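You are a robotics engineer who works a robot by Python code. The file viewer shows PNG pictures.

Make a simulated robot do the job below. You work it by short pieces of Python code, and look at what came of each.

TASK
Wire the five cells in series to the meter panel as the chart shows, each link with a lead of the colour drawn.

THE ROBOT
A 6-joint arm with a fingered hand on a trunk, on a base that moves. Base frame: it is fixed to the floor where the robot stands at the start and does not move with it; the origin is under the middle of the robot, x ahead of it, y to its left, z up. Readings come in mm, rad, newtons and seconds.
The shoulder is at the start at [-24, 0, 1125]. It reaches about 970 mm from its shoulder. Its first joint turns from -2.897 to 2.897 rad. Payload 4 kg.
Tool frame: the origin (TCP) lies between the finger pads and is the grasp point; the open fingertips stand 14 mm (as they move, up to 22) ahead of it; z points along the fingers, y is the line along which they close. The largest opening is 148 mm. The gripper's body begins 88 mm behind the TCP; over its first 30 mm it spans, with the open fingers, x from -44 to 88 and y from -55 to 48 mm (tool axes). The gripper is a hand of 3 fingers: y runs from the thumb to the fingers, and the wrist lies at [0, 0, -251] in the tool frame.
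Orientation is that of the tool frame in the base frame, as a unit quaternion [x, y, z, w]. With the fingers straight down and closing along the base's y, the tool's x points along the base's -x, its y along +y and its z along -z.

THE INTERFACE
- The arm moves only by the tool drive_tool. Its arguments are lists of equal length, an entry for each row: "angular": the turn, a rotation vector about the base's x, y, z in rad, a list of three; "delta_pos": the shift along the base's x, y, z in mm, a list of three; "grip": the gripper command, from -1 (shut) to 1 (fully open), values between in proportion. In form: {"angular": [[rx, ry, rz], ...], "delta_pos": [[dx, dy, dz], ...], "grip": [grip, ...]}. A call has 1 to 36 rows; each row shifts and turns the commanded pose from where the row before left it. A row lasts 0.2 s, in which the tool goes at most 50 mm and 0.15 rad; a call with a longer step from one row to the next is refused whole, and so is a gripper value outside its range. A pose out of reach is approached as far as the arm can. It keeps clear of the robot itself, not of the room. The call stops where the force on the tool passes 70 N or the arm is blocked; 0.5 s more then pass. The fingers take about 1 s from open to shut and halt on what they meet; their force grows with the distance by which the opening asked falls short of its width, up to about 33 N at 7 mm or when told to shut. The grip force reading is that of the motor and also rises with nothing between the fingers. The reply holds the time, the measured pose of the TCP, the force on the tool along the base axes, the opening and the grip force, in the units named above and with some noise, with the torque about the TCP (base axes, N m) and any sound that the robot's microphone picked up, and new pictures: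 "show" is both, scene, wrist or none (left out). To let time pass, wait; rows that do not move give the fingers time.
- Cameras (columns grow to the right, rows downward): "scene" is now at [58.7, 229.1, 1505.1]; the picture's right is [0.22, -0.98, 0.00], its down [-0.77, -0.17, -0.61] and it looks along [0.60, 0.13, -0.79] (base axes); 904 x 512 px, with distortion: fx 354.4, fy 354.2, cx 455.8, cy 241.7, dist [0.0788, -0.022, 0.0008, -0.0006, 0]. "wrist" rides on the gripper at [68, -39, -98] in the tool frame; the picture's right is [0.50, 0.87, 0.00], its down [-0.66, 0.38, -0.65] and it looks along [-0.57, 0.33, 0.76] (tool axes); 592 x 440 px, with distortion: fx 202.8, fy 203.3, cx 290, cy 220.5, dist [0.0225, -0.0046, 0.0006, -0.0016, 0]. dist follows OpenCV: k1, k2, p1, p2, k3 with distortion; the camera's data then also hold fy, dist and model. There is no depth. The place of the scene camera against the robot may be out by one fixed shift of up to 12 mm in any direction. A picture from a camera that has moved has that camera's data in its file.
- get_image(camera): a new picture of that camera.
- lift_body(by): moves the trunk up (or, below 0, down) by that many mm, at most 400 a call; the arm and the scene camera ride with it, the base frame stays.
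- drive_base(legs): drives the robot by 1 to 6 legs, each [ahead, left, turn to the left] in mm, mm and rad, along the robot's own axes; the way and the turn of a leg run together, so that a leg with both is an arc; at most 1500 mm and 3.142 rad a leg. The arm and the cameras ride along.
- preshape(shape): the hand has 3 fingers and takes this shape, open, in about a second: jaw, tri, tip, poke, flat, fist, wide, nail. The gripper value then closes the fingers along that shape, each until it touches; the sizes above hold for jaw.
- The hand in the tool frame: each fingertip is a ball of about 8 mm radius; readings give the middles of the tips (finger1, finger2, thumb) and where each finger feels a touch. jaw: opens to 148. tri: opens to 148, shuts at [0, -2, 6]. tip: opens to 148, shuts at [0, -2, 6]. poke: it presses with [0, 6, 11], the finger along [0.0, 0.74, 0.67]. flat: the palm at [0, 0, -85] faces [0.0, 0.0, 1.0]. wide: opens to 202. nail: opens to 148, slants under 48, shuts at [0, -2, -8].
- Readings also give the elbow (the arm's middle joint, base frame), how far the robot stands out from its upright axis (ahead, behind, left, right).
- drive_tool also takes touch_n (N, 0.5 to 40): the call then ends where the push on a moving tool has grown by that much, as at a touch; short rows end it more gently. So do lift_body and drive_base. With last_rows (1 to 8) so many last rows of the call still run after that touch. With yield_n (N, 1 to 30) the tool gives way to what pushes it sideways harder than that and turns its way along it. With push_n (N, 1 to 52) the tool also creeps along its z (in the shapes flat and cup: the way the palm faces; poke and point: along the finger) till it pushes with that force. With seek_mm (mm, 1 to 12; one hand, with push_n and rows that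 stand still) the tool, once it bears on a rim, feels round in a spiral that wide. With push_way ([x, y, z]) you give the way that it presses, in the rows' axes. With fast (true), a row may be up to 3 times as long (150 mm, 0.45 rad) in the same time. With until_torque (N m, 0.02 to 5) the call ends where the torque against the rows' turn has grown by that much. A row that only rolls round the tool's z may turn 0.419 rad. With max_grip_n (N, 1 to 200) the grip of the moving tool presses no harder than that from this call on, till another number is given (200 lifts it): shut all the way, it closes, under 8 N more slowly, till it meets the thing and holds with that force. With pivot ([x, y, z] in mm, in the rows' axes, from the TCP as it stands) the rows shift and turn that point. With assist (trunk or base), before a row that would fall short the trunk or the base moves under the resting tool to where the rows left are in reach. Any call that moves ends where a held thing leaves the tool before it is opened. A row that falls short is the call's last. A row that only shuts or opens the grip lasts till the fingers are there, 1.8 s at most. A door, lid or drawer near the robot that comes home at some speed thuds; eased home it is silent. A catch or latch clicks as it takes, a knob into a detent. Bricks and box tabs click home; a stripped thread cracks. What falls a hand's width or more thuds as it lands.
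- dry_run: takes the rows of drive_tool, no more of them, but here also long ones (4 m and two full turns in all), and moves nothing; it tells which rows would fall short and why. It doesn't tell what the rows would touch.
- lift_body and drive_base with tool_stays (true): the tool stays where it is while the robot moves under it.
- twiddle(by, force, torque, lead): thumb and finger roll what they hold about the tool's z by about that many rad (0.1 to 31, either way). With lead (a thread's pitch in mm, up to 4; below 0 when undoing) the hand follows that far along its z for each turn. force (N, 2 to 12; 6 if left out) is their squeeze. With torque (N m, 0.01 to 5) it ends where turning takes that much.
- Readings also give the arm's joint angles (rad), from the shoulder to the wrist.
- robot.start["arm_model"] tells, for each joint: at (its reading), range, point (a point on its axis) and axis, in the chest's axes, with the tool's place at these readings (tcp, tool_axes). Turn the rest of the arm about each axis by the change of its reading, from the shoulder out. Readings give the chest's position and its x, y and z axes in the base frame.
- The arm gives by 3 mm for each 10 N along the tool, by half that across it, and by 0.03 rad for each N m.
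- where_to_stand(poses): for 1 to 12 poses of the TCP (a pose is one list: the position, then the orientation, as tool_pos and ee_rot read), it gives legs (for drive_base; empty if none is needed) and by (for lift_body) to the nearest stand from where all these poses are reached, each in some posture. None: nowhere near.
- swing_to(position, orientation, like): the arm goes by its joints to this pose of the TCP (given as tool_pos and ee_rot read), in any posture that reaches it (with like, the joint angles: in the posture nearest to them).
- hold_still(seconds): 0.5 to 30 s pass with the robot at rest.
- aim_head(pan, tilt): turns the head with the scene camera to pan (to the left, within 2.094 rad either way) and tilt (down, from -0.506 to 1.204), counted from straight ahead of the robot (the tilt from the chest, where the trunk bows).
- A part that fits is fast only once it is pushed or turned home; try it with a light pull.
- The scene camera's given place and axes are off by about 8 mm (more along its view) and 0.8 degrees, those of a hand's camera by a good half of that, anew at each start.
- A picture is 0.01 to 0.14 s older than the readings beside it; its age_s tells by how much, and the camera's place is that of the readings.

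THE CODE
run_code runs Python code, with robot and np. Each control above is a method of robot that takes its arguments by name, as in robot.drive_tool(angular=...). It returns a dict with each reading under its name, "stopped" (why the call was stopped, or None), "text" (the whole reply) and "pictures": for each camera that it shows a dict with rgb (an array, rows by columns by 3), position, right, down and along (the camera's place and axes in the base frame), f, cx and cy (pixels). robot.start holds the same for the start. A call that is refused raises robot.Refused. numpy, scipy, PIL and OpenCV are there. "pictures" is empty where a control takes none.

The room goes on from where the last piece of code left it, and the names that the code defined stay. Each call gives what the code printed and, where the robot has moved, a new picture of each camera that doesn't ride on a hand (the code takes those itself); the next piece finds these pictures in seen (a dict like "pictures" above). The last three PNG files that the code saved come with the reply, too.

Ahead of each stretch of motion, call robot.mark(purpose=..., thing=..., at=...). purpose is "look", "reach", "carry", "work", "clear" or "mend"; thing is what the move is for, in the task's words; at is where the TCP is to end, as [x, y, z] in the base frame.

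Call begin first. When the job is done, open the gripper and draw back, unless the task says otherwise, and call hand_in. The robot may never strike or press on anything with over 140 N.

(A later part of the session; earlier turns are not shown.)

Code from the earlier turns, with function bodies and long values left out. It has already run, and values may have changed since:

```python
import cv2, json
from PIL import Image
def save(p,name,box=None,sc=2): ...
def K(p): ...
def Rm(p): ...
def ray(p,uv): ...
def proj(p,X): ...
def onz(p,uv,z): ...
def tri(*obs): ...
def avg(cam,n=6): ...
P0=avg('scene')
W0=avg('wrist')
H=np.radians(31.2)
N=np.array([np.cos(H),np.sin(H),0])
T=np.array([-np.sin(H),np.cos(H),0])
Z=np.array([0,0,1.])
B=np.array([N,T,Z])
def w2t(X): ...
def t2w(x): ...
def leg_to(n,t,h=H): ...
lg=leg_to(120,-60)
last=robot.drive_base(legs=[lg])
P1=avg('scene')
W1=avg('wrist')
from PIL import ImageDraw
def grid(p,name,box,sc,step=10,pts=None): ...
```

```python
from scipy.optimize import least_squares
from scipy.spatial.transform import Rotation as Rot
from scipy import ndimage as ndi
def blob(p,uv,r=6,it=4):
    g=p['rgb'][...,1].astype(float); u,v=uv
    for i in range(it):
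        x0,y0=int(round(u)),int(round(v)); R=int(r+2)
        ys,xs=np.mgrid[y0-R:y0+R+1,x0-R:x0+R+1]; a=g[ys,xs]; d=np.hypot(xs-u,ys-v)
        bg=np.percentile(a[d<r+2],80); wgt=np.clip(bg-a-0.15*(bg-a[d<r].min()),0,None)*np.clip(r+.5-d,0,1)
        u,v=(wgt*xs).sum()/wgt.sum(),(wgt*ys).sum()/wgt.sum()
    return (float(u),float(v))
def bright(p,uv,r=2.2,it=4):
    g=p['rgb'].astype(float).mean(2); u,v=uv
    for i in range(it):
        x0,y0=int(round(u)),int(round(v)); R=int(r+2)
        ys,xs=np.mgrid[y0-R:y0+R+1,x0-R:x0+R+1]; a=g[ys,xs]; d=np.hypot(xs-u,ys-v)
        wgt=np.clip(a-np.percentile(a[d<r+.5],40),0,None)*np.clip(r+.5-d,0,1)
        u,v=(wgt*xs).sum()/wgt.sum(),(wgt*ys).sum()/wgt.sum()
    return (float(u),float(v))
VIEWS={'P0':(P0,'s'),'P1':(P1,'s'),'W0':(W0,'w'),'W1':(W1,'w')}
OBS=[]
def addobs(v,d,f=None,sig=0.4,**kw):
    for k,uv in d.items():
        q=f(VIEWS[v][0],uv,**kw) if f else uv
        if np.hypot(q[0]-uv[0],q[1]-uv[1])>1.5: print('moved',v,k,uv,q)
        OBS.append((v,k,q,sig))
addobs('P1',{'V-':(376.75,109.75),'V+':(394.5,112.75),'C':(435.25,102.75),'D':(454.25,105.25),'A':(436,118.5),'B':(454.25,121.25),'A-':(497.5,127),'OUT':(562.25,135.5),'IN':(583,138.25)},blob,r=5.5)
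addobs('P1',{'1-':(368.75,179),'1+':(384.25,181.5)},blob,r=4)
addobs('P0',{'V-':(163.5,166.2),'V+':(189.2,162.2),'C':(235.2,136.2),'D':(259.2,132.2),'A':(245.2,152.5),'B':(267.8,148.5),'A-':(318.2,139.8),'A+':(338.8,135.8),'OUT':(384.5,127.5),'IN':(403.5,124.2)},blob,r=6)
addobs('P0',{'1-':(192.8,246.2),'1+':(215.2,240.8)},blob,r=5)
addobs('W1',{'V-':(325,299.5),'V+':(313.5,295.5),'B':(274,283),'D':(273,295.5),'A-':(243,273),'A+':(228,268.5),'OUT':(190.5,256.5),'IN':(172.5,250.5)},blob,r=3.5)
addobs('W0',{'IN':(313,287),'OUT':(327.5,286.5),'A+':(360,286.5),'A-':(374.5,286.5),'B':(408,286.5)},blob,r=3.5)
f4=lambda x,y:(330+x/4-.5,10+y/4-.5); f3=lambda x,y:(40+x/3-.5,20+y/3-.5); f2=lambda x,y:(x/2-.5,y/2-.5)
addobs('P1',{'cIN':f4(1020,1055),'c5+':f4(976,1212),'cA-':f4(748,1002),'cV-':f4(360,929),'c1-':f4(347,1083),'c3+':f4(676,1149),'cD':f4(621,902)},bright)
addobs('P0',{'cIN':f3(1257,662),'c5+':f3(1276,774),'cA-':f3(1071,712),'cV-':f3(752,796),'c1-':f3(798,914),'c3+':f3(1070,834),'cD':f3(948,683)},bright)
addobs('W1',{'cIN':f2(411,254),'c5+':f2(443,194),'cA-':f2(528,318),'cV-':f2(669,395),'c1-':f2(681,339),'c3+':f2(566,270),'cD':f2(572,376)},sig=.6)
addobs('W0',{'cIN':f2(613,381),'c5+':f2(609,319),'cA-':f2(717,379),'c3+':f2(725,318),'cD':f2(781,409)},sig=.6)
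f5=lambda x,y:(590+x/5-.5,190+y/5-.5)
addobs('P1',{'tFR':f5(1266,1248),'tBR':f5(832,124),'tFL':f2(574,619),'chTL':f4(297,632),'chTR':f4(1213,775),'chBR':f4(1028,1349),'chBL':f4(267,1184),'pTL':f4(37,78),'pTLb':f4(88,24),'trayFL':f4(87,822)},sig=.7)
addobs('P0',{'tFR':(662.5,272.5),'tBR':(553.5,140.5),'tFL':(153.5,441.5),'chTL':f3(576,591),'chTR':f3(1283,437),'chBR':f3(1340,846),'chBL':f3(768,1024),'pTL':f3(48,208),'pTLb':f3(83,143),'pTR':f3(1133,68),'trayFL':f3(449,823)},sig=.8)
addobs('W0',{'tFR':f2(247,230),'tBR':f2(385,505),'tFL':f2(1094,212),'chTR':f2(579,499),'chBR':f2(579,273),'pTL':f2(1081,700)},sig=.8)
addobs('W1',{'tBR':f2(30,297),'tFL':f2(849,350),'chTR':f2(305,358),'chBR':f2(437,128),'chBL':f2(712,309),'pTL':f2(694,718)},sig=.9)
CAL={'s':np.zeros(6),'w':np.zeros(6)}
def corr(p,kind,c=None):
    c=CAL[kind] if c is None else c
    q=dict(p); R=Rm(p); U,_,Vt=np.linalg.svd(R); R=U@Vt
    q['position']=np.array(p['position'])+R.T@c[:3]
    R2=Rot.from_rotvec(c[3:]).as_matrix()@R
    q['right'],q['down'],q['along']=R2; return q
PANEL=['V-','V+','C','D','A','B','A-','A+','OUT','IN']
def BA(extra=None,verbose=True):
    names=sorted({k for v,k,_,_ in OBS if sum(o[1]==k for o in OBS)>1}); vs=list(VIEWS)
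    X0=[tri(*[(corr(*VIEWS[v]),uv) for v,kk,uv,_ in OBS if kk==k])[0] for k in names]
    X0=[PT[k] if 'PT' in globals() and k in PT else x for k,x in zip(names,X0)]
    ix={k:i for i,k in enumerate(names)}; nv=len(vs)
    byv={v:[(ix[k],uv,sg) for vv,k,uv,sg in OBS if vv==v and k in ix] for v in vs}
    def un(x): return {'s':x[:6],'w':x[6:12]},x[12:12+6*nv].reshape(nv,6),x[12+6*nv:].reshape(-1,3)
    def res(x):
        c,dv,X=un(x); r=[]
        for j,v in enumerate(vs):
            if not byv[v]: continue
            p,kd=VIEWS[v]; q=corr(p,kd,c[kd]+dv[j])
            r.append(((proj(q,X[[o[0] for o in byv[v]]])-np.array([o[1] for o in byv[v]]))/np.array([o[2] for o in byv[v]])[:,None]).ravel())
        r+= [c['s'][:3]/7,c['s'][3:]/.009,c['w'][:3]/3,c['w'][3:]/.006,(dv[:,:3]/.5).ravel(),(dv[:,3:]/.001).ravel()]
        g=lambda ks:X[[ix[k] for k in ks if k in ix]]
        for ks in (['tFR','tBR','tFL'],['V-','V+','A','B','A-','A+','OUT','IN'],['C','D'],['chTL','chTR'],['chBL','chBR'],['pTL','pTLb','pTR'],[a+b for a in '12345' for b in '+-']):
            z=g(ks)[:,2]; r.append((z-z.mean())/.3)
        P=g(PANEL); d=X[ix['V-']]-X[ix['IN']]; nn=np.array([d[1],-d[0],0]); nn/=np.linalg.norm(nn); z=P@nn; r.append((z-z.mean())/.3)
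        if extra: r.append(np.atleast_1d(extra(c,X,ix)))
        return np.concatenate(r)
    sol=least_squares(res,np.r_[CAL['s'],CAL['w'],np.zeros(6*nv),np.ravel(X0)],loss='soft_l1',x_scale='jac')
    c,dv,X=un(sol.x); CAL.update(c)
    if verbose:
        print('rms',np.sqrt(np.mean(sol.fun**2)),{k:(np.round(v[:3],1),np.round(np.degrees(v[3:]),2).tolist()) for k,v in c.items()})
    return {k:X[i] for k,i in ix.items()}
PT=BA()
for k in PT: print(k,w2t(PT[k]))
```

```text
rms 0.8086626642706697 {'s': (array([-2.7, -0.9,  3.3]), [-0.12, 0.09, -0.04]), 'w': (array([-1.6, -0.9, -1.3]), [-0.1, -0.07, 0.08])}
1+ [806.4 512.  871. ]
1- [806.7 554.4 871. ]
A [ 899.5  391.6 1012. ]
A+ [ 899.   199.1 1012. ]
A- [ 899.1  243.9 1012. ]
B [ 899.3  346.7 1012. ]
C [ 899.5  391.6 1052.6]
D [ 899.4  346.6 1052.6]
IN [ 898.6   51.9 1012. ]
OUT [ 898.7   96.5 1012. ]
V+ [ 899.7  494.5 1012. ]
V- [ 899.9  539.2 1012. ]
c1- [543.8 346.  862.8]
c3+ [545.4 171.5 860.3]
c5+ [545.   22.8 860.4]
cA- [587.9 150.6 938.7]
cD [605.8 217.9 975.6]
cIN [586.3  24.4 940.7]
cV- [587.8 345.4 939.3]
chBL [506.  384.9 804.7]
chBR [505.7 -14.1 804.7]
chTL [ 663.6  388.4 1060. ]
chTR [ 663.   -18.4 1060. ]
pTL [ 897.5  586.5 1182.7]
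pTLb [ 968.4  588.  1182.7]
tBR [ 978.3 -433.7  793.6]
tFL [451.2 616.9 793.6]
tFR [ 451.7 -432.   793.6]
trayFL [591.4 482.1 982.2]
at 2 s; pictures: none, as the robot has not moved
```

```python
C1=corr(P1,'s'); ZT=795
def g5(x,y,z=ZT+7): return w2t(onz(C1,f5(x,y),z))
print('tray',w2t(onz(C1,f4(87,822),ZT+8)),w2t(onz(corr(P0,'s'),f3(449,823),ZT+8)))
print('yel1 tip',g5(880,1018),'front',g5(878,978),'back',g5(874,903),'relief',g5(869,882),'w',g5(852,940)-g5(899,940))
print('blk tip',g5(680,763),'front',g5(640,733),'back',g5(572,688),'relief',g5(550,673))
print('yelback tip',g5(526,169),'front',g5(499,169),'back',g5(448,169),'relief',g5(428,170),'w',g5(475,157)-g5(475,182))
def clen(pts): 
    X=np.array([g5(*q,z=ZT+2) for q in pts]); return np.linalg.norm(np.diff(X,axis=0),axis=1).sum()
print('yel',clen([(869,882),(850,790),(836,700),(840,662),(868,652),(915,668),(955,705),(976,770),(985,860),(995,930)]))
print('blue',clen([(690,280),(735,375),(770,430),(810,510),(855,552),(900,568),(930,562),(935,540),(890,445),(820,355),(780,280)]))
print('red',clen([(94,590),(104,480),(116,390),(130,355),(163,342),(200,355),(228,400),(232,455),(205,520),(190,615)]))
print('black',clen([(550,673),(440,603),(350,535),(245,480),(222,435),(232,408),(265,400),(330,425),(390,475),(440,525),(490,560),(580,612)]))
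print('green',clen([(275,300),(330,335),(400,380),(465,420),(505,470),(517,515),(495,545),(455,548),(410,520),(375,450),(325,345),(285,285)]))
C0=corr(P0,'s')
X=np.array([w2t(onz(C0,f3(*q),ZT+2)) for q in [(583,890),(520,965),(460,1040),(418,1090),(415,1112),(440,1124),(480,1105),(525,1055),(570,985),(630,912)]]);print('purple',np.linalg.norm(np.diff(X,axis=0),axis=1).sum())
# top view of table
def topview(p,n0,n1,t0,t1,z,sc=2,name=None,step=20):
    nn=np.arange(n1,n0,-1/sc);tt=np.arange(t1,t0,-1/sc)
    G=np.stack(np.meshgrid(nn,tt,indexing='ij'),-1); X=t2w(np.c_[G.reshape(-1,2),np.full(G.shape[0]*G.shape[1],z)])
    c=(X-np.array(p['position']))@Rm(p).T; zc=np.maximum(c[:,2],1e-3); x=c[:,0]/zc;y=c[:,1]/zc; r2=np.minimum(x*x+y*y,6)
    k1,k2,p1,p2,k3=p['dist']; f=1+k1*r2+k2*r2*r2
    u=(x*f+2*p1*x*y+p2*(r2+2*x*x))*p['f']+p['cx']; v=(y*f+p1*(r2+2*y*y)+2*p2*x*y)*p['fy']+p['cy']
    im=cv2.remap(p['rgb'],u.reshape(G.shape[:2]).astype(np.float32),v.reshape(G.shape[:2]).astype(np.float32),cv2.INTER_CUBIC)
    if name is None: return im
    im=Image.fromarray(im); d=ImageDraw.Draw(im)
    for a in range(int(np.ceil(n0/step))*step,int(n1),step):
        y=(n1-a)*sc; d.line([0,y,8,y],fill=(255,0,0)); d.text((10,y-5),str(a),fill=(255,0,0))
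        for b in range(int(np.ceil(t0/step))*step,int(t1),step):
            x=(t1-b)*sc; d.point([(x,y),(x+1,y),(x,y+1),(x-1,y),(x,y-1)],fill=(0,200,255))
    for b in range(int(np.ceil(t0/step))*step,int(t1),step):
        x=(t1-b)*sc; d.line([x,0,x,8],fill=(255,0,0)); d.text((x-8,10),str(b),fill=(255,0,0))
    im.save(name)
topview(C1,440,1000,-450,20,ZT+7,2.2,'a.png')
```

```text
tray [731.2 588.4 803. ] [736.9 588.9 803. ]
yel1 tip [ 496.6 -324.6  802. ] front [ 511.7 -328.   802. ] back [ 541.1 -334.5  802. ] relief [ 549.2 -335.1  802. ] w [-4.2 16.2  0. ]
blk tip [ 582.7 -279.1  802. ] front [ 592.4 -267.   802. ] back [ 606.7 -245.3  802. ] relief [ 611.6 -238.1  802. ]
yelback tip [ 901.2 -275.1  802. ] front [ 898.3 -262.5  802. ] back [ 892.9 -238.4  802. ] relief [ 890.  -228.9  802. ] w [17.7 -2.4  0. ]
yel 241.1769499206512
blue 333.2676705021305
red 317.7889028058413
black 334.9784687031072
green 332.1050189533439
purple 329.14997413864324
at 2 s; pictures: a.png
```

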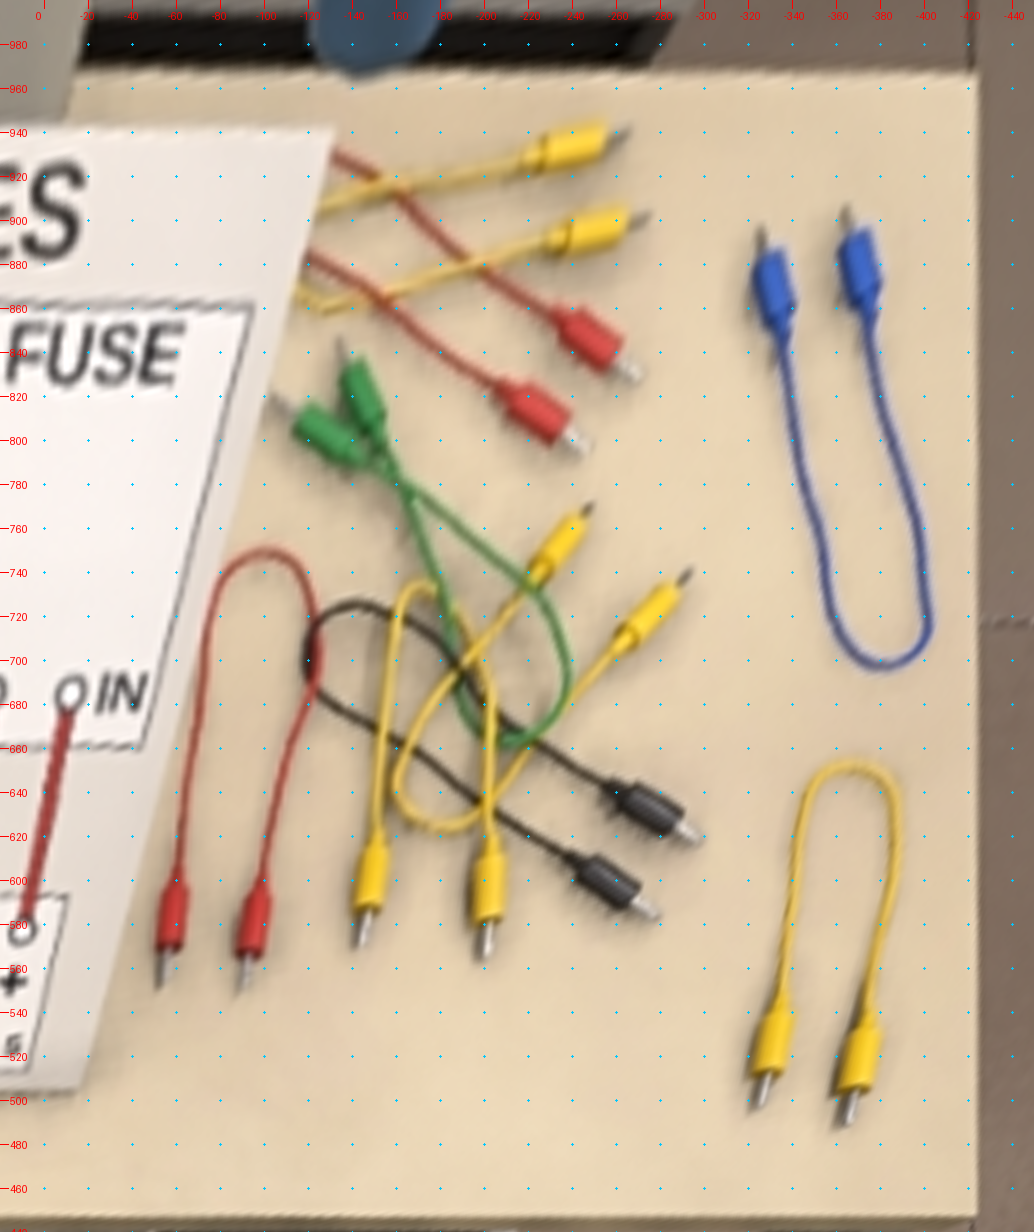

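```python
AM=robot.start['arm_model']
def fk_chest(q):
    R=np.eye(3);p_=np.zeros(3);pts=[]
    for i in range(7):
        a=np.array(AM['axis'][i],float);c=np.array(AM['point'][i],float); pts.append(R@c+p_)
        if np.linalg.norm(a)<.5: continue
        Ri=Rot.from_rotvec(a/np.linalg.norm(a)*(q[i]-AM['at'][i])).as_matrix()
        p_=p_+R@(c-Ri@c); R=R@Ri
    return R@np.array(AM['tcp'])+p_, R@np.array(AM['tool_axes']).T, pts
def chest(r=None):
    r=r or last; return w2t(r['chest position']), B@np.array(r['chest axes']).T
def fk(q,ch=None):
    c,Rc=ch or chest(); x,R,pts=fk_chest(q); return c+Rc@x,Rc@R,[c+Rc@k for k in pts]
LO=np.array([r[0] for r in AM['range']]);HI=np.array([r[1] for r in AM['range']]);IDX=[0,1,3,4,5,6]
def ik(x,R,q0=None,ch=None):
    q0=np.array(last['joint angles'] if q0 is None else q0,float); ch=ch or chest()
    def f(v):
        q=np.zeros(7);q[IDX]=v; a,b,_=fk(q,ch); return np.r_[a-x,200*Rot.from_matrix(b@R.T).as_rotvec()]
    s_=least_squares(f,np.clip(q0[IDX],LO[IDX]+1e-3,HI[IDX]-1e-3),bounds=(LO[IDX],HI[IDX]),max_nfev=60)
    q=np.zeros(7);q[IDX]=s_.x; return q,float(np.linalg.norm(s_.fun))
def pose(r=None):
    r=r or last; return w2t(r['tool_pos']), B@Rot.from_quat(r['ee_rot']).as_matrix()
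print(pose()[0],fk(last['joint angles'])[0],fk(last['joint angles'])[2])
def unit(v): v=np.array(v,float); return v/np.linalg.norm(v)
def graspR(pin,tilt,up=(0,0,1)):
    pin=unit(pin);up=unit(up); z=-np.cos(tilt)*up+np.sin(tilt)*pin; y=-(np.cos(tilt)*pin+np.sin(tilt)*up); return np.c_[np.cross(y,z),y,z]
def wpose(x,R): return t2w(x).tolist()+Rot.from_matrix(B.T@R).as_quat().tolist()
for nm,x,d in (('y1',(526,-331,803),(-.98,.2,0)),('yback',(895,-250,803),(.2,-.98,0)),('redback',(812,-222,803),(-.55,-.83,0)),('blue',(872,-331,803),(1,.2,0))):
    R=graspR(d,np.radians(42)); print(nm,robot.where_to_stand(poses=[wpose(x,R)]))
robot.mark(purpose='look',thing='the leads on the table',at=last['tool_pos'])
last=robot.aim_head(pan=-0.25,tilt=1.0);print(last['text'])
```

```text
[ 467.2  147.1 1263.6] [ 466.3  146.3 1262.7] [array([ 74. , -58.3, 958.5]), array([  96.1,  -58.1, 1124.5]), array([ 109.5,  -58.8, 1236. ]), array([ 172.8,  -39.8, 1492.6]), array([ 268.6,   18.9, 1525. ]), array([ 465.7,  146.4, 1513.5]), array([ 465.9,  146.3, 1443.4])]
y1 {'stopped': None, 'text': 'legs: [[0.0, -225.0, 0.0]]\nby: 0.0', 'legs': [[0.0, -225.0, 0.0]], 'by': 0.0, 'pictures': {}}
yback {'stopped': None, 'text': 'legs: [[1125.0, -375.0, 0.0]]\nby: 0.0', 'legs': [[1125.0, -375.0, 0.0]], 'by': 0.0, 'pictures': {}}
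redback {'stopped': None, 'text': 'legs: [[1125.0, -375.0, 0.0]]\nby: 0.0', 'legs': [[1125.0, -375.0, 0.0]], 'by': 0.0, 'pictures': {}}
blue {'stopped': None, 'text': 'legs: [[75.0, -525.0, 0.0]]\nby: 0.0', 'legs': [[75.0, -525.0, 0.0]], 'by': 0.0, 'pictures': {}}
time: 3.5
tool_pos: [323.8, 368.3, 1263.5]
ee_rot: [-0.274, 0.962, 0.0, 0.0]
force: [-0.6, -0.4, 0.3]
torque: [0.01, 0.02, 0.01]
grip_width: 147.9
gripper_force: 0.1
shape: jaw
fingertips: [[71.3, 41.0, 6.0], [-70.8, 40.6, 6.0], [-0.4, -82.1, 6.0]]
joint angles: [-0.564, -0.014, 0.0, 1.522, -0.072, 1.52, -1.007]
elbow: [170.8, 53.8, 1494.3]
trunk travel left (down, up): [-275.0, 42.0]
robot x, y, heading: [132.2, 11.6, 0.558]
stands out: [430.0, 278.0, 348.0, 260.0]
chest position: [86.0, -15.0, 1128.1]
chest axes: [[0.8423, 0.5226, -0.1322], [-0.5272, 0.8497, 0.0], [0.1124, 0.0697, 0.9912]]
head pan, tilt: [-0.25, 0.998]
at 3 s; pictures: scene
```

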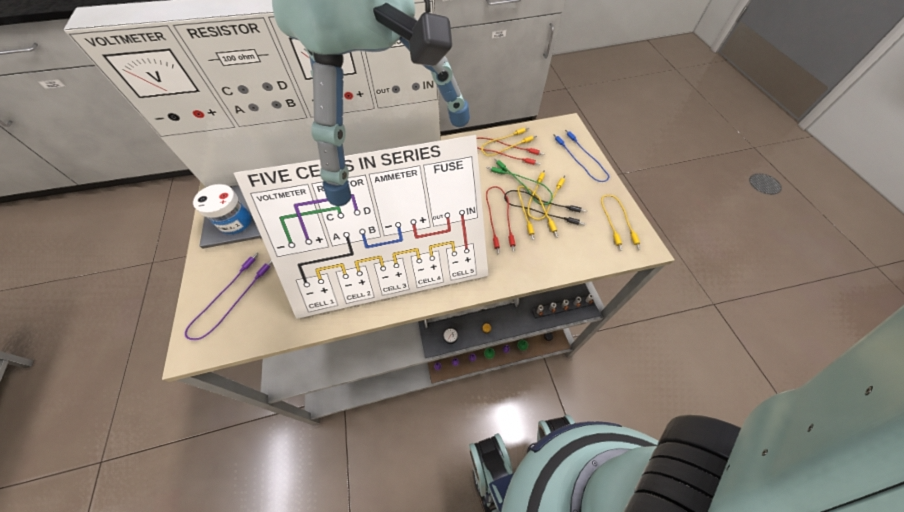

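```python
P2=avg('scene');C2=corr(P2,'s');print(w2t(C2['position']))
for nm,uv,zs in (('wheelL',(497,433),(0,100,200,300)),('wheelR',(565,416),(0,100,200,300)),('ring',(590,421),(300,400,500,600)),('shelfL',(313,420),(0,100,200)),('shelfR',(571,354),(0,100,200))):
    print(nm,[w2t(onz(C2,uv,z)) for z in zs])
save(P2,'a.png',(400,280,904,512),3)
def chest_at(n,t,h=0.,dz=0):
    c0=np.array([-54.2,0,1128.4+dz]);R0=np.array(robot.start['chest axes']).T; Rz=Rot.from_rotvec([0,0,h]).as_matrix()
    return np.array([n,t,0])+Rz@c0,Rz@R0
# probe how close the stand finder lets the base come
for n in (700,760,800,840,880,920):
    R=graspR((0,1,0),0.0); r=robot.where_to_stand(poses=[wpose((n,-200,803),R)]); print(n,r['legs'],r['by'])
```

```text
[ 173.7  135.  1495.6]
wheelL [array([266.6, -40.7,   0. ]), array([260.4, -28.9, 100. ]), array([254.2, -17.2, 200. ]), array([248. ,  -5.4, 300. ])]
wheelR [array([ 261.6, -304.9,    0. ]), array([ 255.7, -275.5,  100. ]), array([ 249.8, -246. ,  200. ]), array([ 244. , -216.6,  300. ])]
ring [array([ 215.7, -282.9,  300. ]), array([ 212.2, -247.9,  400. ]), array([ 208.7, -213. ,  500. ]), array([ 205.1, -178. ,  600. ])]
shelfL [array([473.6, 610.1,   0. ]), array([453.6, 578.3, 100. ]), array([433.5, 546.5, 200. ])]
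shelfR [array([ 466.2, -421.9,    0. ]), array([ 446.7, -384.7,  100. ]), array([ 427.1, -347.4,  200. ])]
700 [[0.0, -75.0, 0.0]] 0.0
760 [[450.0, -675.0, 0.0]] 0.0
800 [[525.0, -675.0, 0.0]] 0.0
840 [[525.0, -675.0, 0.0]] 0.0
880 [[600.0, -675.0, 0.0]] 0.0
920 [[600.0, -675.0, 0.0]] 0.0
at 3 s; pictures: scene, a.png
```

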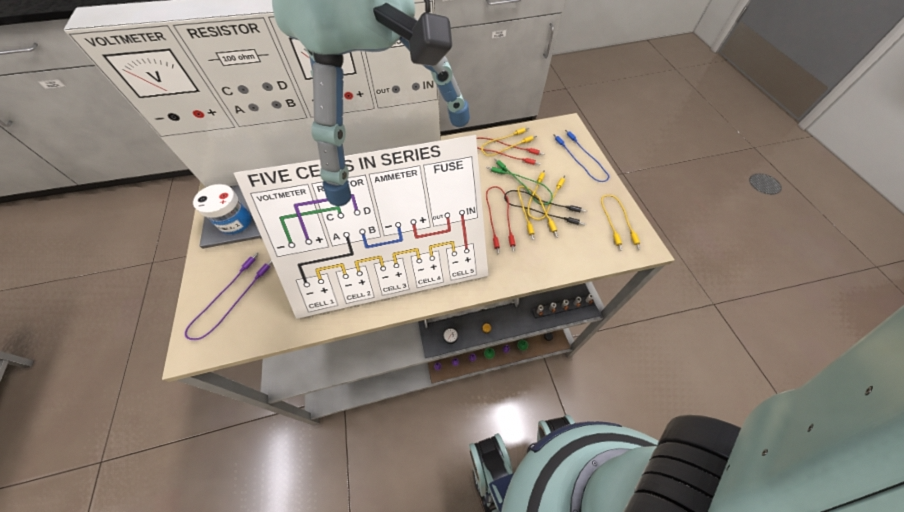

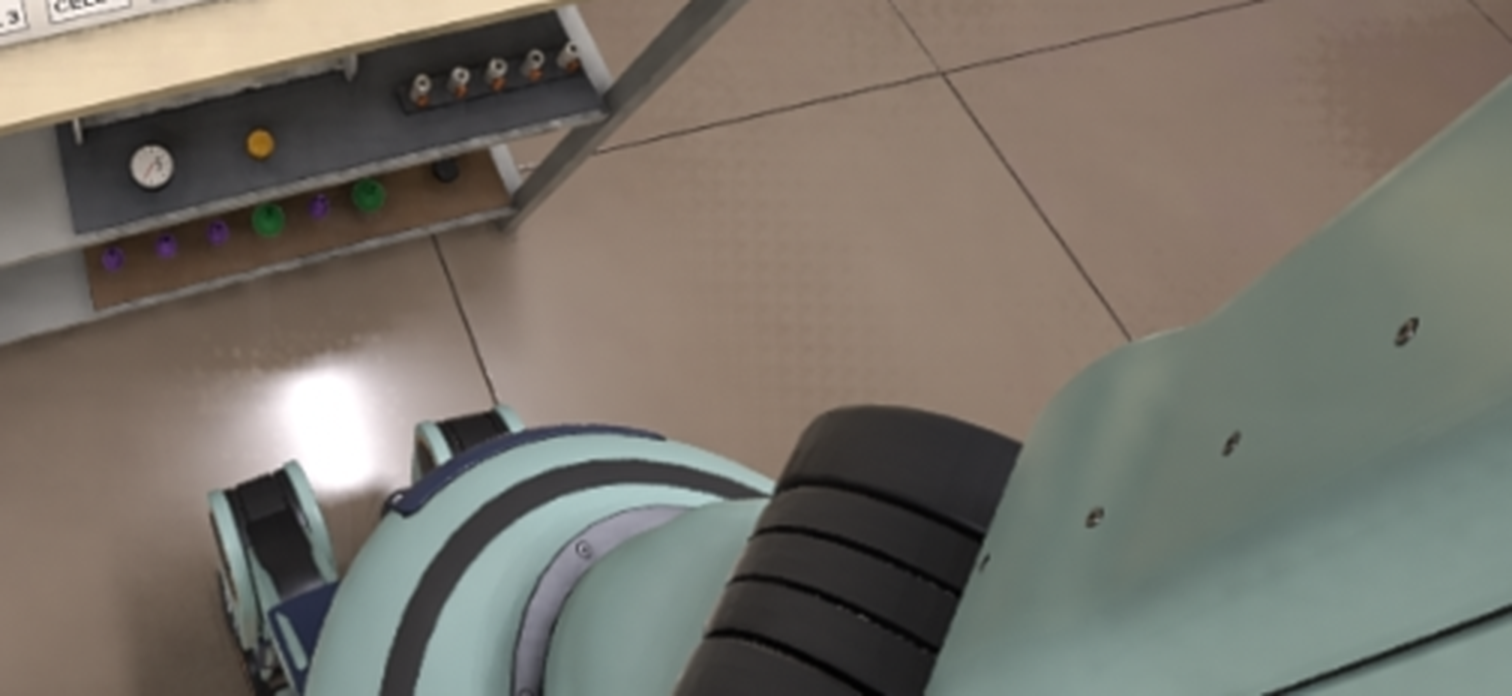

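```python
for uv in ((470,510),(440,510),(400,510),(470,440),(530,425),(660,415),(750,405)): print(uv,w2t(onz(C2,uv,0)),w2t(onz(C2,uv,150)))
def seg_dist(a,b,p0,p1):
    s_=np.linspace(0,1,40)[:,None]; P=a+(b-a)*s_; d=p1-p0; u=np.clip((P-p0)@d/(d@d),0,1); return np.linalg.norm(P-(p0+u[:,None]*d),axis=1).min()
CT0=np.array([663,-18,1060.]);CT1=np.array([663,388,1060.]);CB0=np.array([506,-15,800.]);CB1=np.array([506,386,800.])
def chartclear(q,ch):
    x,R,pts=fk(q,ch); o=[]
    for a,b in ((pts[4],pts[5]),(pts[5],x-88*R[:,2])):
        o.append(round(min(seg_dist(a,b,*e) for e in ((CT0,CT1),(CT0,CB0),(CT1,CB1)))))
    return o
def plugR(axis,back,alpha):
    # plug points along axis; the hand leans by alpha from the plug's line towards 'back'
    a=unit(axis);b=unit(np.array(back)-a*(a@np.array(back,float))); z=np.cos(alpha)*a-np.sin(alpha)*b; y=-(np.sin(alpha)*a+np.cos(alpha)*b); return np.c_[np.cross(y,z),y,z]
qs=np.array([0,.6,0,1.2,0,1.2,0])
for nb in (150,180):
  for al in (30,45):
    for nm,bk in (('left',(0,1,0)),('right',(0,-1,0)),('left-front',(-.4,1,0)),('right-front',(-.4,-1,0))):
        R=plugR((0,0,-1),bk,np.radians(al)); x=np.array([806,300,890.]); wr=x-251*R[:,2]; ch=chest_at(nb,wr[1]); q,e=ik(x,R,qs,ch)
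        print(nb,al,nm,np.round(q,2).tolist(),round(e,1),chartclear(q,ch))
```

```text
(470, 510) [ 80.7 111.7   0. ] [ 90.1 114.  150. ]
(440, 510) [104.1 207.7   0. ] [111.1 200.4 150. ]
(400, 510) [136.  335.3   0. ] [139.8 315.2 150. ]
(470, 440) [268.6  61.2   0. ] [259.1  68.6 150. ]
(530, 425) [ 263.1 -167.2    0. ] [ 254.1 -136.9  150. ]
(660, 415) [ 189.2 -647.2    0. ] [ 187.7 -568.7  150. ]
(750, 405) [ 150.2 -985.4    0. ] [ 152.6 -873.   150. ]
150 30 left [0.0, 1.03, 0.0, 0.91, -0.58, 1.14, 1.84] 0.0 [116, 143]
150 30 right [-0.0, 1.03, 0.0, 0.91, 0.58, 1.14, -1.84] 0.0 [110, 143]
150 30 left-front [0.0, 0.88, 0.0, 1.22, -0.68, 0.82, 1.64] 0.0 [101, 105]
150 30 right-front [-0.0, 0.88, 0.0, 1.22, 0.68, 0.82, -1.64] 0.0 [96, 104]
150 45 left [0.0, 1.1, 0.0, 0.89, -0.86, 1.19, 1.98] 0.0 [120, 154]
150 45 right [-0.0, 1.1, 0.0, 0.89, 0.86, 1.19, -1.98] 0.0 [81, 143]
150 45 left-front [0.0, 0.9, 0.0, 1.31, -1.12, 0.82, 2.01] 0.0 [97, 103]
150 45 right-front [-0.0, 0.9, 0.0, 1.31, 1.12, 0.82, -2.01] 0.0 [59, 77]
180 30 left [0.0, 0.93, 0.0, 1.12, -0.61, 1.05, 1.91] 0.0 [126, 143]
180 30 right [-0.0, 0.93, 0.0, 1.12, 0.61, 1.05, -1.91] 0.0 [121, 143]
180 30 left-front [0.0, 0.81, 0.0, 1.38, -0.74, 0.76, 1.72] 0.0 [104, 105]
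180 30 right-front [-0.0, 0.81, 0.0, 1.38, 0.74, 0.76, -1.72] 0.0 [100, 104]
180 45 left [0.0, 1.0, 0.0, 1.1, -0.9, 1.12, 2.08] 0.0 [130, 154]
180 45 right [-0.0, 1.0, 0.0, 1.11, 0.9, 1.12, -2.08] 0.0 [94, 143]
180 45 left-front [0.0, 0.84, 0.0, 1.46, -1.19, 0.78, 2.11] 0.0 [99, 103]
180 45 right-front [-0.0, 0.84, 0.0, 1.46, 1.19, 0.78, -2.11] 0.0 [63, 77]
at 3 s; pictures: none, as the robot has not moved
```

```python
from scipy.spatial.transform import Slerp
from scipy.interpolate import PchipInterpolator
GRIP=[1.0]
def gv(w_): return float(np.clip(-1+2*w_/148.,-1,1))
def path(wps,v=45,w_=0.14,start=None,ease=True):
    x0,R0=start or pose(); X=[np.array(x0,float)]+[np.array(a[0],float) for a in wps]; Rs=[R0]
    for a in wps: Rs.append(Rs[-1] if a[1] is None else a[1])
    rot=Rot.from_matrix(np.array(Rs)); s_=[0]
    for i in range(1,len(X)): s_.append(s_[-1]+max(np.linalg.norm(X[i]-X[i-1])/v,(rot[i]*rot[i-1].inv()).magnitude()/w_,1e-3))
    s_=np.array(s_); f=PchipInterpolator(s_,np.array(X),axis=0); sl=Slerp(s_,rot)
    u=np.linspace(0,s_[-1],600); P=f(u); Q=sl(u)
    c=np.r_[0,np.cumsum(np.maximum(np.linalg.norm(np.diff(P,axis=0),axis=1)/v,(Q[1:]*Q[:-1].inv()).magnitude()/w_)+1e-9)]
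    L=c[-1]; n=max(1,int(np.ceil(L-1e-6)))
    if ease and L>2.5:
        n=int(np.ceil(L+1.2)); wt=np.ones(n); wt[0]=wt[-1]=.4
    else: wt=np.ones(n)
    cc=np.r_[0,np.cumsum(wt)]/wt.sum()*L; uu=np.clip(np.interp(cc,c,u),0,s_[-1])
    return f(uu),sl(uu)
def rows(P,Q):
    return [t2w(d).tolist() for d in np.diff(P,axis=0)],[t2w(a).tolist() for a in (Q[1:]*Q[:-1].inv()).as_rotvec()]
def check(P,Q,ch=None,q0=None,show=True):
    q=np.array(last['joint angles'] if q0 is None else q0,float); ch=ch or chest(); o=[]
    for x,R in zip(P,Q.as_matrix()):
        q1,e=ik(x,R,q,ch); o.append((e,np.abs(q1-q).max(),*chartclear(q1,ch),*q1[IDX])); q=q1
    o=np.array(o)
    if show: print('rows',len(P)-1,'ikerr %.1f maxdq %.2f chart fore/hand %d %d'%(o[:,0].max(),o[1:,1].max(),o[:,2].min(),o[:,3].min()),'q min',np.round(o[:,4:].min(0),2).tolist(),'max',np.round(o[:,4:].max(0),2).tolist(),'end',np.round(q[IDX],2).tolist())
    return o
def brief(r=None):
    r=r or last; x,R=pose(r)
    print('t=%.1f'%r['time'],'x',x,'z',np.round(R[:,2],3).tolist(),'y',np.round(R[:,1],3).tolist(),'F',w2t(r['force']),'w',r['grip_width'],'gf',r['gripper_force'],'tips',r['fingertips'],'stop',r['stopped'])
    for ln in r['text'].split('\n'):
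        if not any(ln.startswith(k) for k in ('time','tool_pos','ee_rot','force:','torque','grip_width','gripper_force','shape','fingertips','joint angles','elbow','trunk travel','robot x','stands out','chest','head pan')): print('  |',ln)
def move(wps,grip=None,v=45,w_=0.14,gspan=(0,1),hold=0,quiet=False,start=None,ease=True,**kw):
    global last
    P,Q=path(wps,v,w_,start,ease); dp,an=rows(P,Q); n=len(dp); g0=GRIP[0]; g1=g0 if grip is None else grip
    g=[float(g0+(g1-g0)*np.clip(((i+1)/n-gspan[0])/max(gspan[1]-gspan[0],1e-6),0,1)) for i in range(n)]
    dp+=[[0,0,0]]*hold;an+=[[0,0,0]]*hold;g+=[g1]*hold
    for i in range(0,len(dp),36):
        last=robot.drive_tool(angular=an[i:i+36],delta_pos=dp[i:i+36],grip=g[i:i+36],**kw); GRIP[0]=g[i:i+36][-1]
        if last['stopped']: break
    if not quiet: brief()
    return last
def dry(wps,v=45,w_=0.14):
    P,Q=path(wps,v,w_); o=check(P,Q); dp,an=rows(P,Q)
    print(robot.dry_run(angular=an[:36],delta_pos=dp[:36],grip=[GRIP[0]]*len(dp[:36]))['text'][:400]); return o
def mark(purpose,thing,x): robot.mark(purpose=purpose,thing=thing,at=[float(a) for a in t2w(x)])
def base(n,t,h=0.,**kw):
    global last
    last=robot.drive_base(legs=[leg_to(n,t,H+h)],**kw); brief(); print('base',w2t(last['robot x, y, heading'][:2]+[0]),round(last['robot x, y, heading'][2]-H,3),last['stands out'])
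R1=graspR((-.98,.2,0),np.radians(42)); xg=np.array([526,-331,803.])
for nb,tb in ((190,-200),(190,-280),(150,-250)):
    ch=chest_at(nb,tb); x0=np.array([nb+347,tb+203,1263.]); R0=np.diag([-1.,1,-1])
    P,Q=path([(xg+[0,0,70],R1),(xg,R1)],start=(x0,R0)); check(P,Q,ch)
```

```text
rows 17 ikerr 0.0 maxdq 0.10 chart fore/hand 320 268 q min [-0.57, -0.04, 1.52, -0.12, 1.25, -1.0] max [0.3, 0.94, 1.81, -0.04, 1.53, -0.08] end [0.3, 0.94, 1.56, -0.04, 1.25, -0.08]
rows 17 ikerr 0.0 maxdq 0.10 chart fore/hand 325 287 q min [-0.57, -0.02, 1.52, -0.08, 1.2, -1.0] max [0.16, 0.91, 1.82, 0.05, 1.54, 0.01] end [0.16, 0.91, 1.63, 0.05, 1.2, 0.0]
rows 17 ikerr 0.0 maxdq 0.10 chart fore/hand 324 285 q min [-0.57, -0.01, 1.44, -0.09, 1.32, -1.0] max [0.2, 0.98, 1.7, 0.02, 1.54, -0.02] end [0.2, 0.98, 1.44, 0.02, 1.32, -0.02]
at 3 s; pictures: none, as the robot has not moved
```

```python
VIEWS['P2']=(P2,'s')
xpre=xg+np.array([12,-2,55])
mark('reach','first yellow lead, first plug',xpre)
base(235,-150)
P3=avg('scene')
o=dry([(xpre,R1)])
```

```text
t=8.6 x [ 537.    89.7 1263.8] z [-0.001, -0.002, -1.0] y [-0.002, 1.0, -0.002] F [ 0.3  0.1 -0.8] w 147.9 gf 0.0 tips [[71.3, 41.0, 6.0], [-70.8, 40.6, 6.0], [-0.4, -82.1, 6.0]] stop stopped in leg 1: the robot was blocked (the scanner: something stands in the base's way); the commanded pose is now the measured one
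  | stops so far: 1
  | stopped in leg 1: the robot was blocked (the scanner: something stands in the base's way); the commanded pose is now the measured one
base [ 191.6 -113.3    0. ] 0.004 [430.0, 278.0, 348.0, 260.0]
rows 15 ikerr 0.0 maxdq 0.12 chart fore/hand 220 157 q min [-0.57, -0.02, 1.41, -0.12, 1.31, -1.0] max [0.44, 0.91, 1.84, -0.07, 1.52, -0.2] end [0.44, 0.91, 1.41, -0.11, 1.42, -0.2]
every row is in reach
fingertips at the last pose, as now bent (base frame): [[634.0, 69.0, 826.0], [682.0, -64.0, 826.0], [571.0, -28.0, 908.0]]
at 9 s; pictures: scene
```

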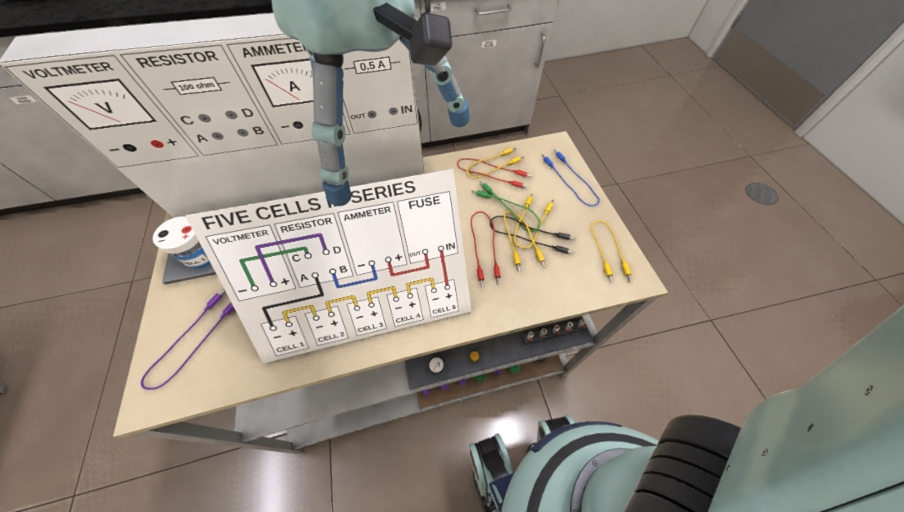

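```python
VIEWS['P3']=(P3,'s')
move([(xpre,R1)],grip=gv(32),gspan=(0.05,0.8))
S=avg('scene');W=avg('wrist')
u=proj(corr(S,'s'),last['tool_pos'])[0];print(u)
save(S,'a.png',(int(u[0])-90,int(u[1])-110,int(u[0])+110,int(u[1])+60),6);save(W,'c.png',None,2.5)
```

```text
t=12.0 x [ 536.9 -334.9  857.5] z [-0.655, 0.136, -0.743] y [0.729, -0.145, -0.669] F [-0.6  0.4 -0.3] w 31.5 gf 0.1 tips [[21.2, 12.0, 6.2], [-20.5, 11.9, 6.6], [0.2, -24.1, 6.0]] stop None
  | joints allow a turn about the tool's z of: [3.142, -2.793]
  | stops so far: 1
[615.9 252.7]
at 12 s; pictures: scene, a.png, c.png
```

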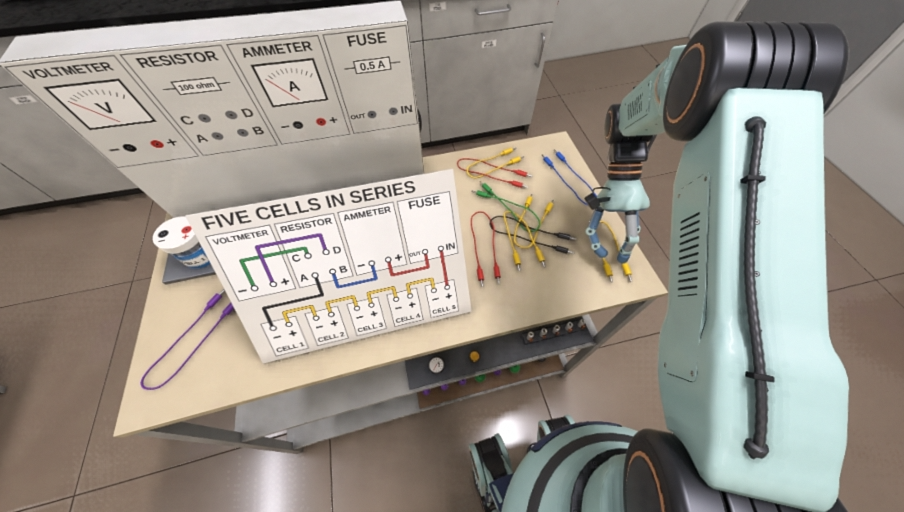

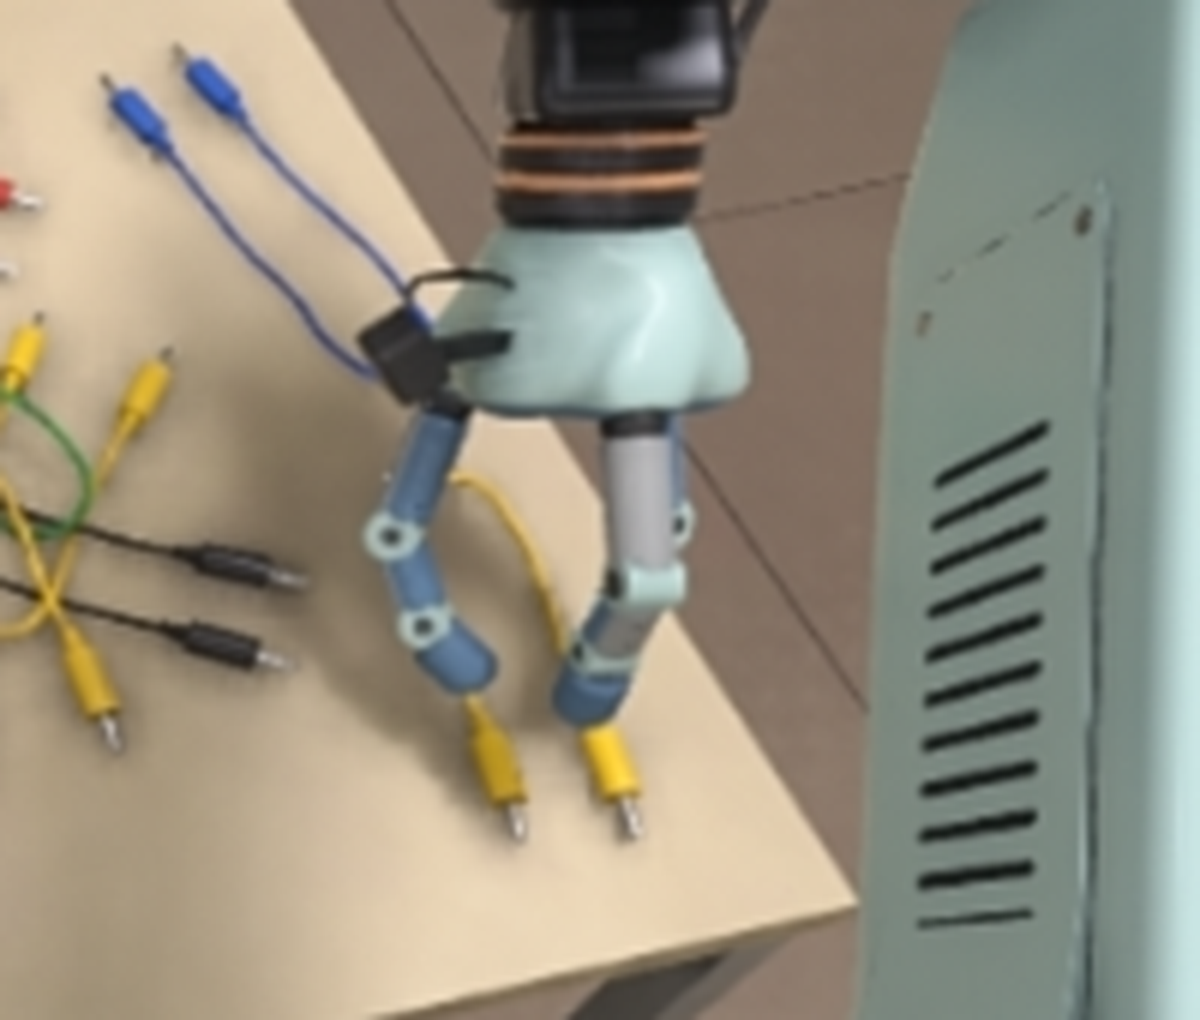

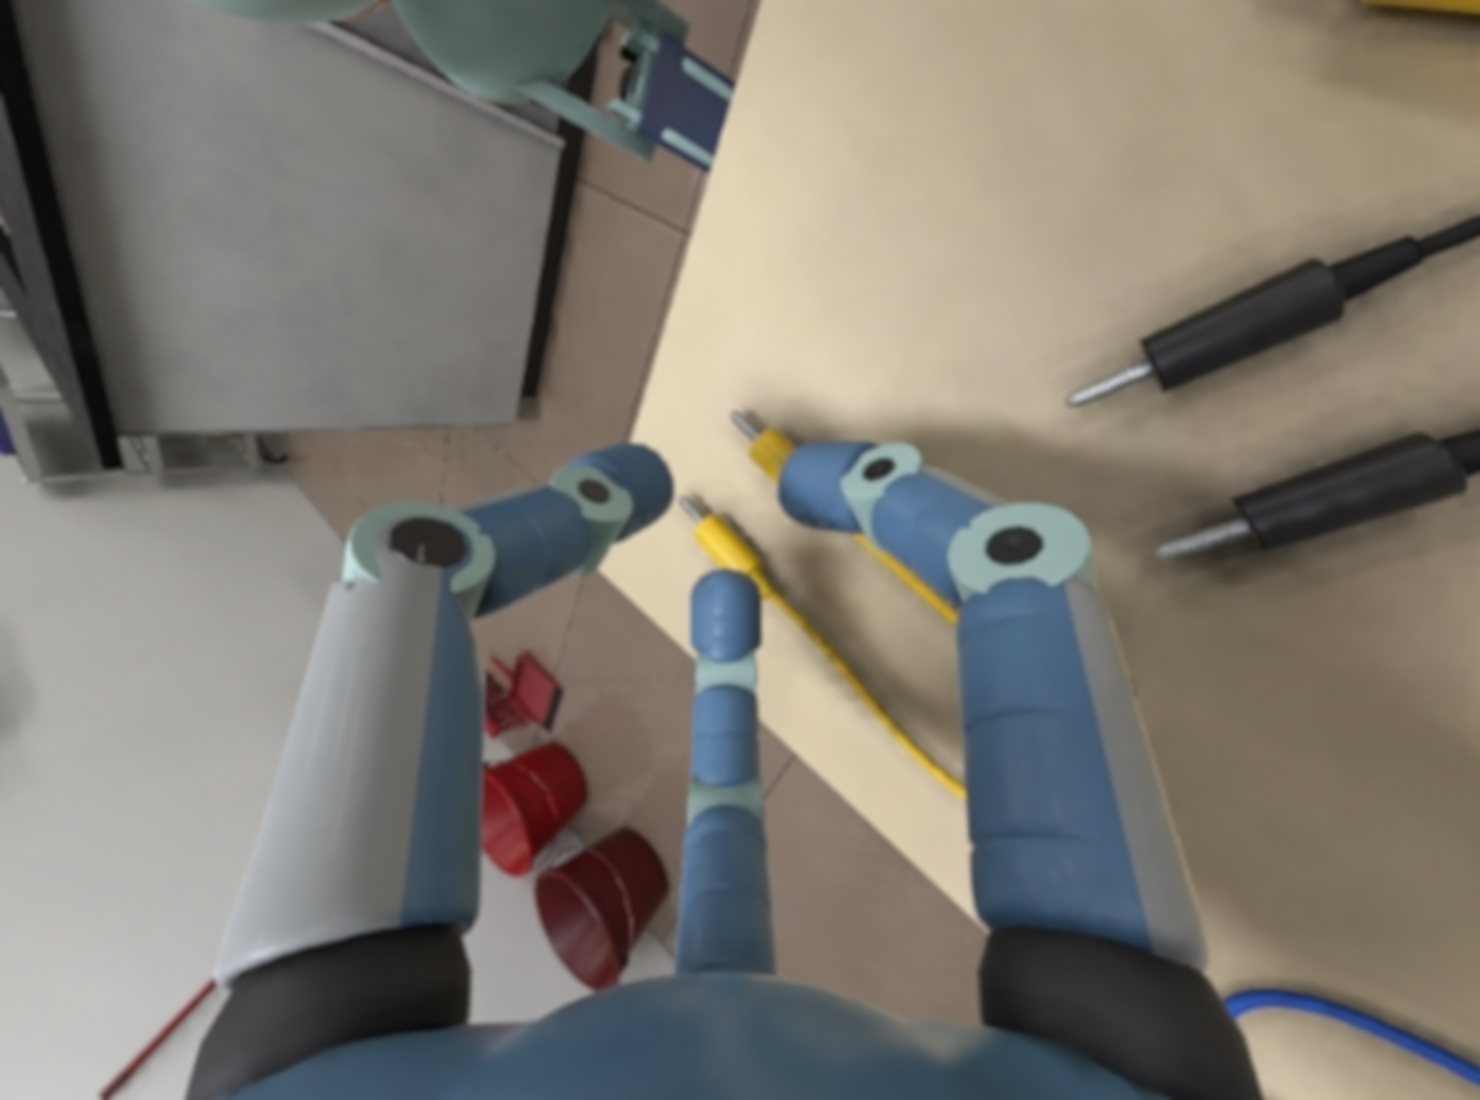

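```python
VIEWS['S4']=(S,'s');VIEWS['W4']=(W,'w');S4,W4=S,W
f25=lambda x,y:(x/2.5-.5,y/2.5-.5)
f6=lambda x,y:(525+x/6-.5,142+y/6-.5)
addobs('W4',{'k1tip':f25(1068,403),'k2tip':f25(1159,554),'y1tip':f25(733,412),'y2tip':f25(684,497),'tFR':f25(592,571)},sig=.8)
addobs('S4',{'k1tip':f6(295,663),'k2tip':f6(309,582),'y1tip':f6(520,838),'y2tip':f6(634,838),'tFR':f6(858,902)},sig=.6)
addobs('P1',{'k1tip':f5(681,764),'k2tip':f5(715,694),'y1tip':f5(880,1018),'y2tip':f5(1016,1071)},sig=.6)
def transfer(v,keys,r=None):
    p_,kd=VIEWS[v]; c=corr(p_,kd)
    for k in keys:
        uv=proj(c,PT[k])[0]; d=np.linalg.norm(PT[k]-c['position']); rr=r or max(3.5,11*p_['f']/d)
        q=bright(p_,uv) if k[0]=='c' else blob(p_,uv,rr)
        if np.hypot(*(np.array(q)-uv))<3: OBS.append((v,k,q,.4))
        else: print('skip',v,k,uv,q)
cs=['cIN','c5+','cA-','cV-','c1-','c3+']
transfer('P2',['V-','V+','C','D','A','B','OUT','IN','1-','1+']+cs)
transfer('P3',['V-','V+','C','D','A','B','A-','OUT','IN','1-','1+']+cs)
transfer('S4',PANEL+['1-','1+']+cs)
OBS[:]=[o for o in OBS if o[1]!='trayFL']
PT=BA()
for k in PT: print(k,w2t(PT[k]))
CW=corr(W4,'w')
zt=w2t(PT['tFR'])[2]
pts_=[w2t(onz(CW,f25(*a),zt+6)) for a in ((1068,403),(1155,363),(1330,290),(1420,247))]
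print(pts_,[round(np.linalg.norm(a-b),1) for a,b in zip(pts_,pts_[1:])])
def toolcam(p_,r=None):
    x,R=pose(r); c=corr(p_,'w'); q=dict(c); q['position']=R.T@(w2t(c['position'])-x)
    for k in ('right','down','along'): q[k]=R.T@w2t(c[k])
    return q
TC=toolcam(W4); print(TC['position'])
def onplane(p_,uv,nrm,d):
    o,v=ray(p_,uv); return o+v*(d-o@nrm)/(v@nrm)
for nm,az,side,caps in (('f1',30,-1,((878,467),(1013,545))),('th',-90,1,((593,490),(428,543)))):
    a=np.radians(az); rad=np.array([np.cos(a),np.sin(a),0]); tn=np.array([-np.sin(a),np.cos(a),0])
    for c in caps:
        X=onplane(TC,f25(*c),tn,side*8.5); print(nm,'R',round(X@rad,1),'z',round(X[2],1))
print(proj(TC,last['fingertips'])*2.5+1.25)
```

```text
rms 0.675040159071602 {'s': (array([-3.1, -0.5,  4.7]), [-0.03, 0.14, 0.06]), 'w': (array([ 0.1, -1.1, -1.9]), [-0.23, -0.16, 0.14])}
1+ [780.9 499.8 893.5]
1- [781.2 540.2 893.5]
A [ 891.7  390.5 1014.4]
A+ [ 891.8  199.9 1014.5]
A- [ 891.8  244.4 1014.5]
B [ 891.7  346.1 1014.5]
C [ 891.8  390.5 1054.6]
D [ 891.8  346.  1054.6]
IN [ 891.8   54.3 1014.5]
OUT [ 891.8   98.5 1014.5]
V+ [ 891.8  492.5 1014.5]
V- [ 891.7  536.7 1014.5]
c1- [539.3 344.4 867.7]
c3+ [540.2 171.8 866.5]
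c5+ [540.6  25.1 865.9]
cA- [583.2 151.3 943. ]
cD [601.2 218.1 979.1]
cIN [583.1  25.9 943.3]
cV- [583.5 344.4 942.3]
chBL [501.5 382.8 810.7]
chBR [502.1 -11.8 810.7]
chTL [ 658.5  387.1 1062.2]
chTR [ 658.9  -15.9 1062.2]
k1tip [ 579.7 -274.5  809.7]
k2tip [ 614.3 -293.9  809.5]
pTL [ 889.4  583.4 1183.5]
pTLb [ 959.   584.8 1183.5]
tBR [ 968.9 -424.8  800.5]
tFL [446.6 611.5 800.5]
tFR [ 450.  -425.5  800.6]
y1tip [ 495.5 -319.7  808.9]
y2tip [ 487.8 -359.7  806.9]
[array([ 579.5, -274.6,  806.6]), array([ 588.7, -260.8,  806.6]), array([ 603.9, -240.3,  806.6]), array([ 609.6, -231.1,  806.6])] [np.float64(16.6), np.float64(25.5), np.float64(10.8)]
[ 71.6 -40.2 -97.5]
f1 R 41.8 z -7.9
f1 R 54.6 z -40.2
th R 34.7 z -11.4
th R 53.9 z -39.9
[[807.5 493.2]
 [722.2 595.6]
 [636.7 493.3]]
at 12 s; pictures: none, as the robot has not moved
```

```python
C3=corr(P3,'s')
topview(C3,440,1000,-450,20,808.5,2.2,'b.png')
tip=w2t(PT['y1tip']); d=unit([-.981,.195,0]); TILT=np.radians(42)
R1=graspR(d,TILT)
gp=tip-37*d; gp[2]=802+8.5
def mid(wd): return np.array([0,(wd/2+8)/2,6.])
xt=gp-R1@mid(32)
mark('reach','first yellow lead, first plug',xt)
move([(xt+[0,0,6],R1)],v=25)
W=avg('wrist');save(W,'c.png',(220,140,380,290),7)
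print('mid',pose()[0]+pose()[1]@mid(32),gp)
```

```text
t=12.8 x [ 527.7 -323.8  829.7] z [-0.655, 0.128, -0.745] y [0.729, -0.152, -0.668] F [-0.3  0.9 -0.1] w 32.7 gf 0.0 tips [[21.2, 12.0, 6.2], [-20.5, 11.9, 6.6], [0.2, -24.1, 6.0]] stop None
  | joints allow a turn about the tool's z of: [3.142, -2.793]
  | stops so far: 1
mid [ 532.5 -324.8  817.2] [ 531.7 -326.9  810.5]
at 13 s; pictures: scene, b.png, c.png
```

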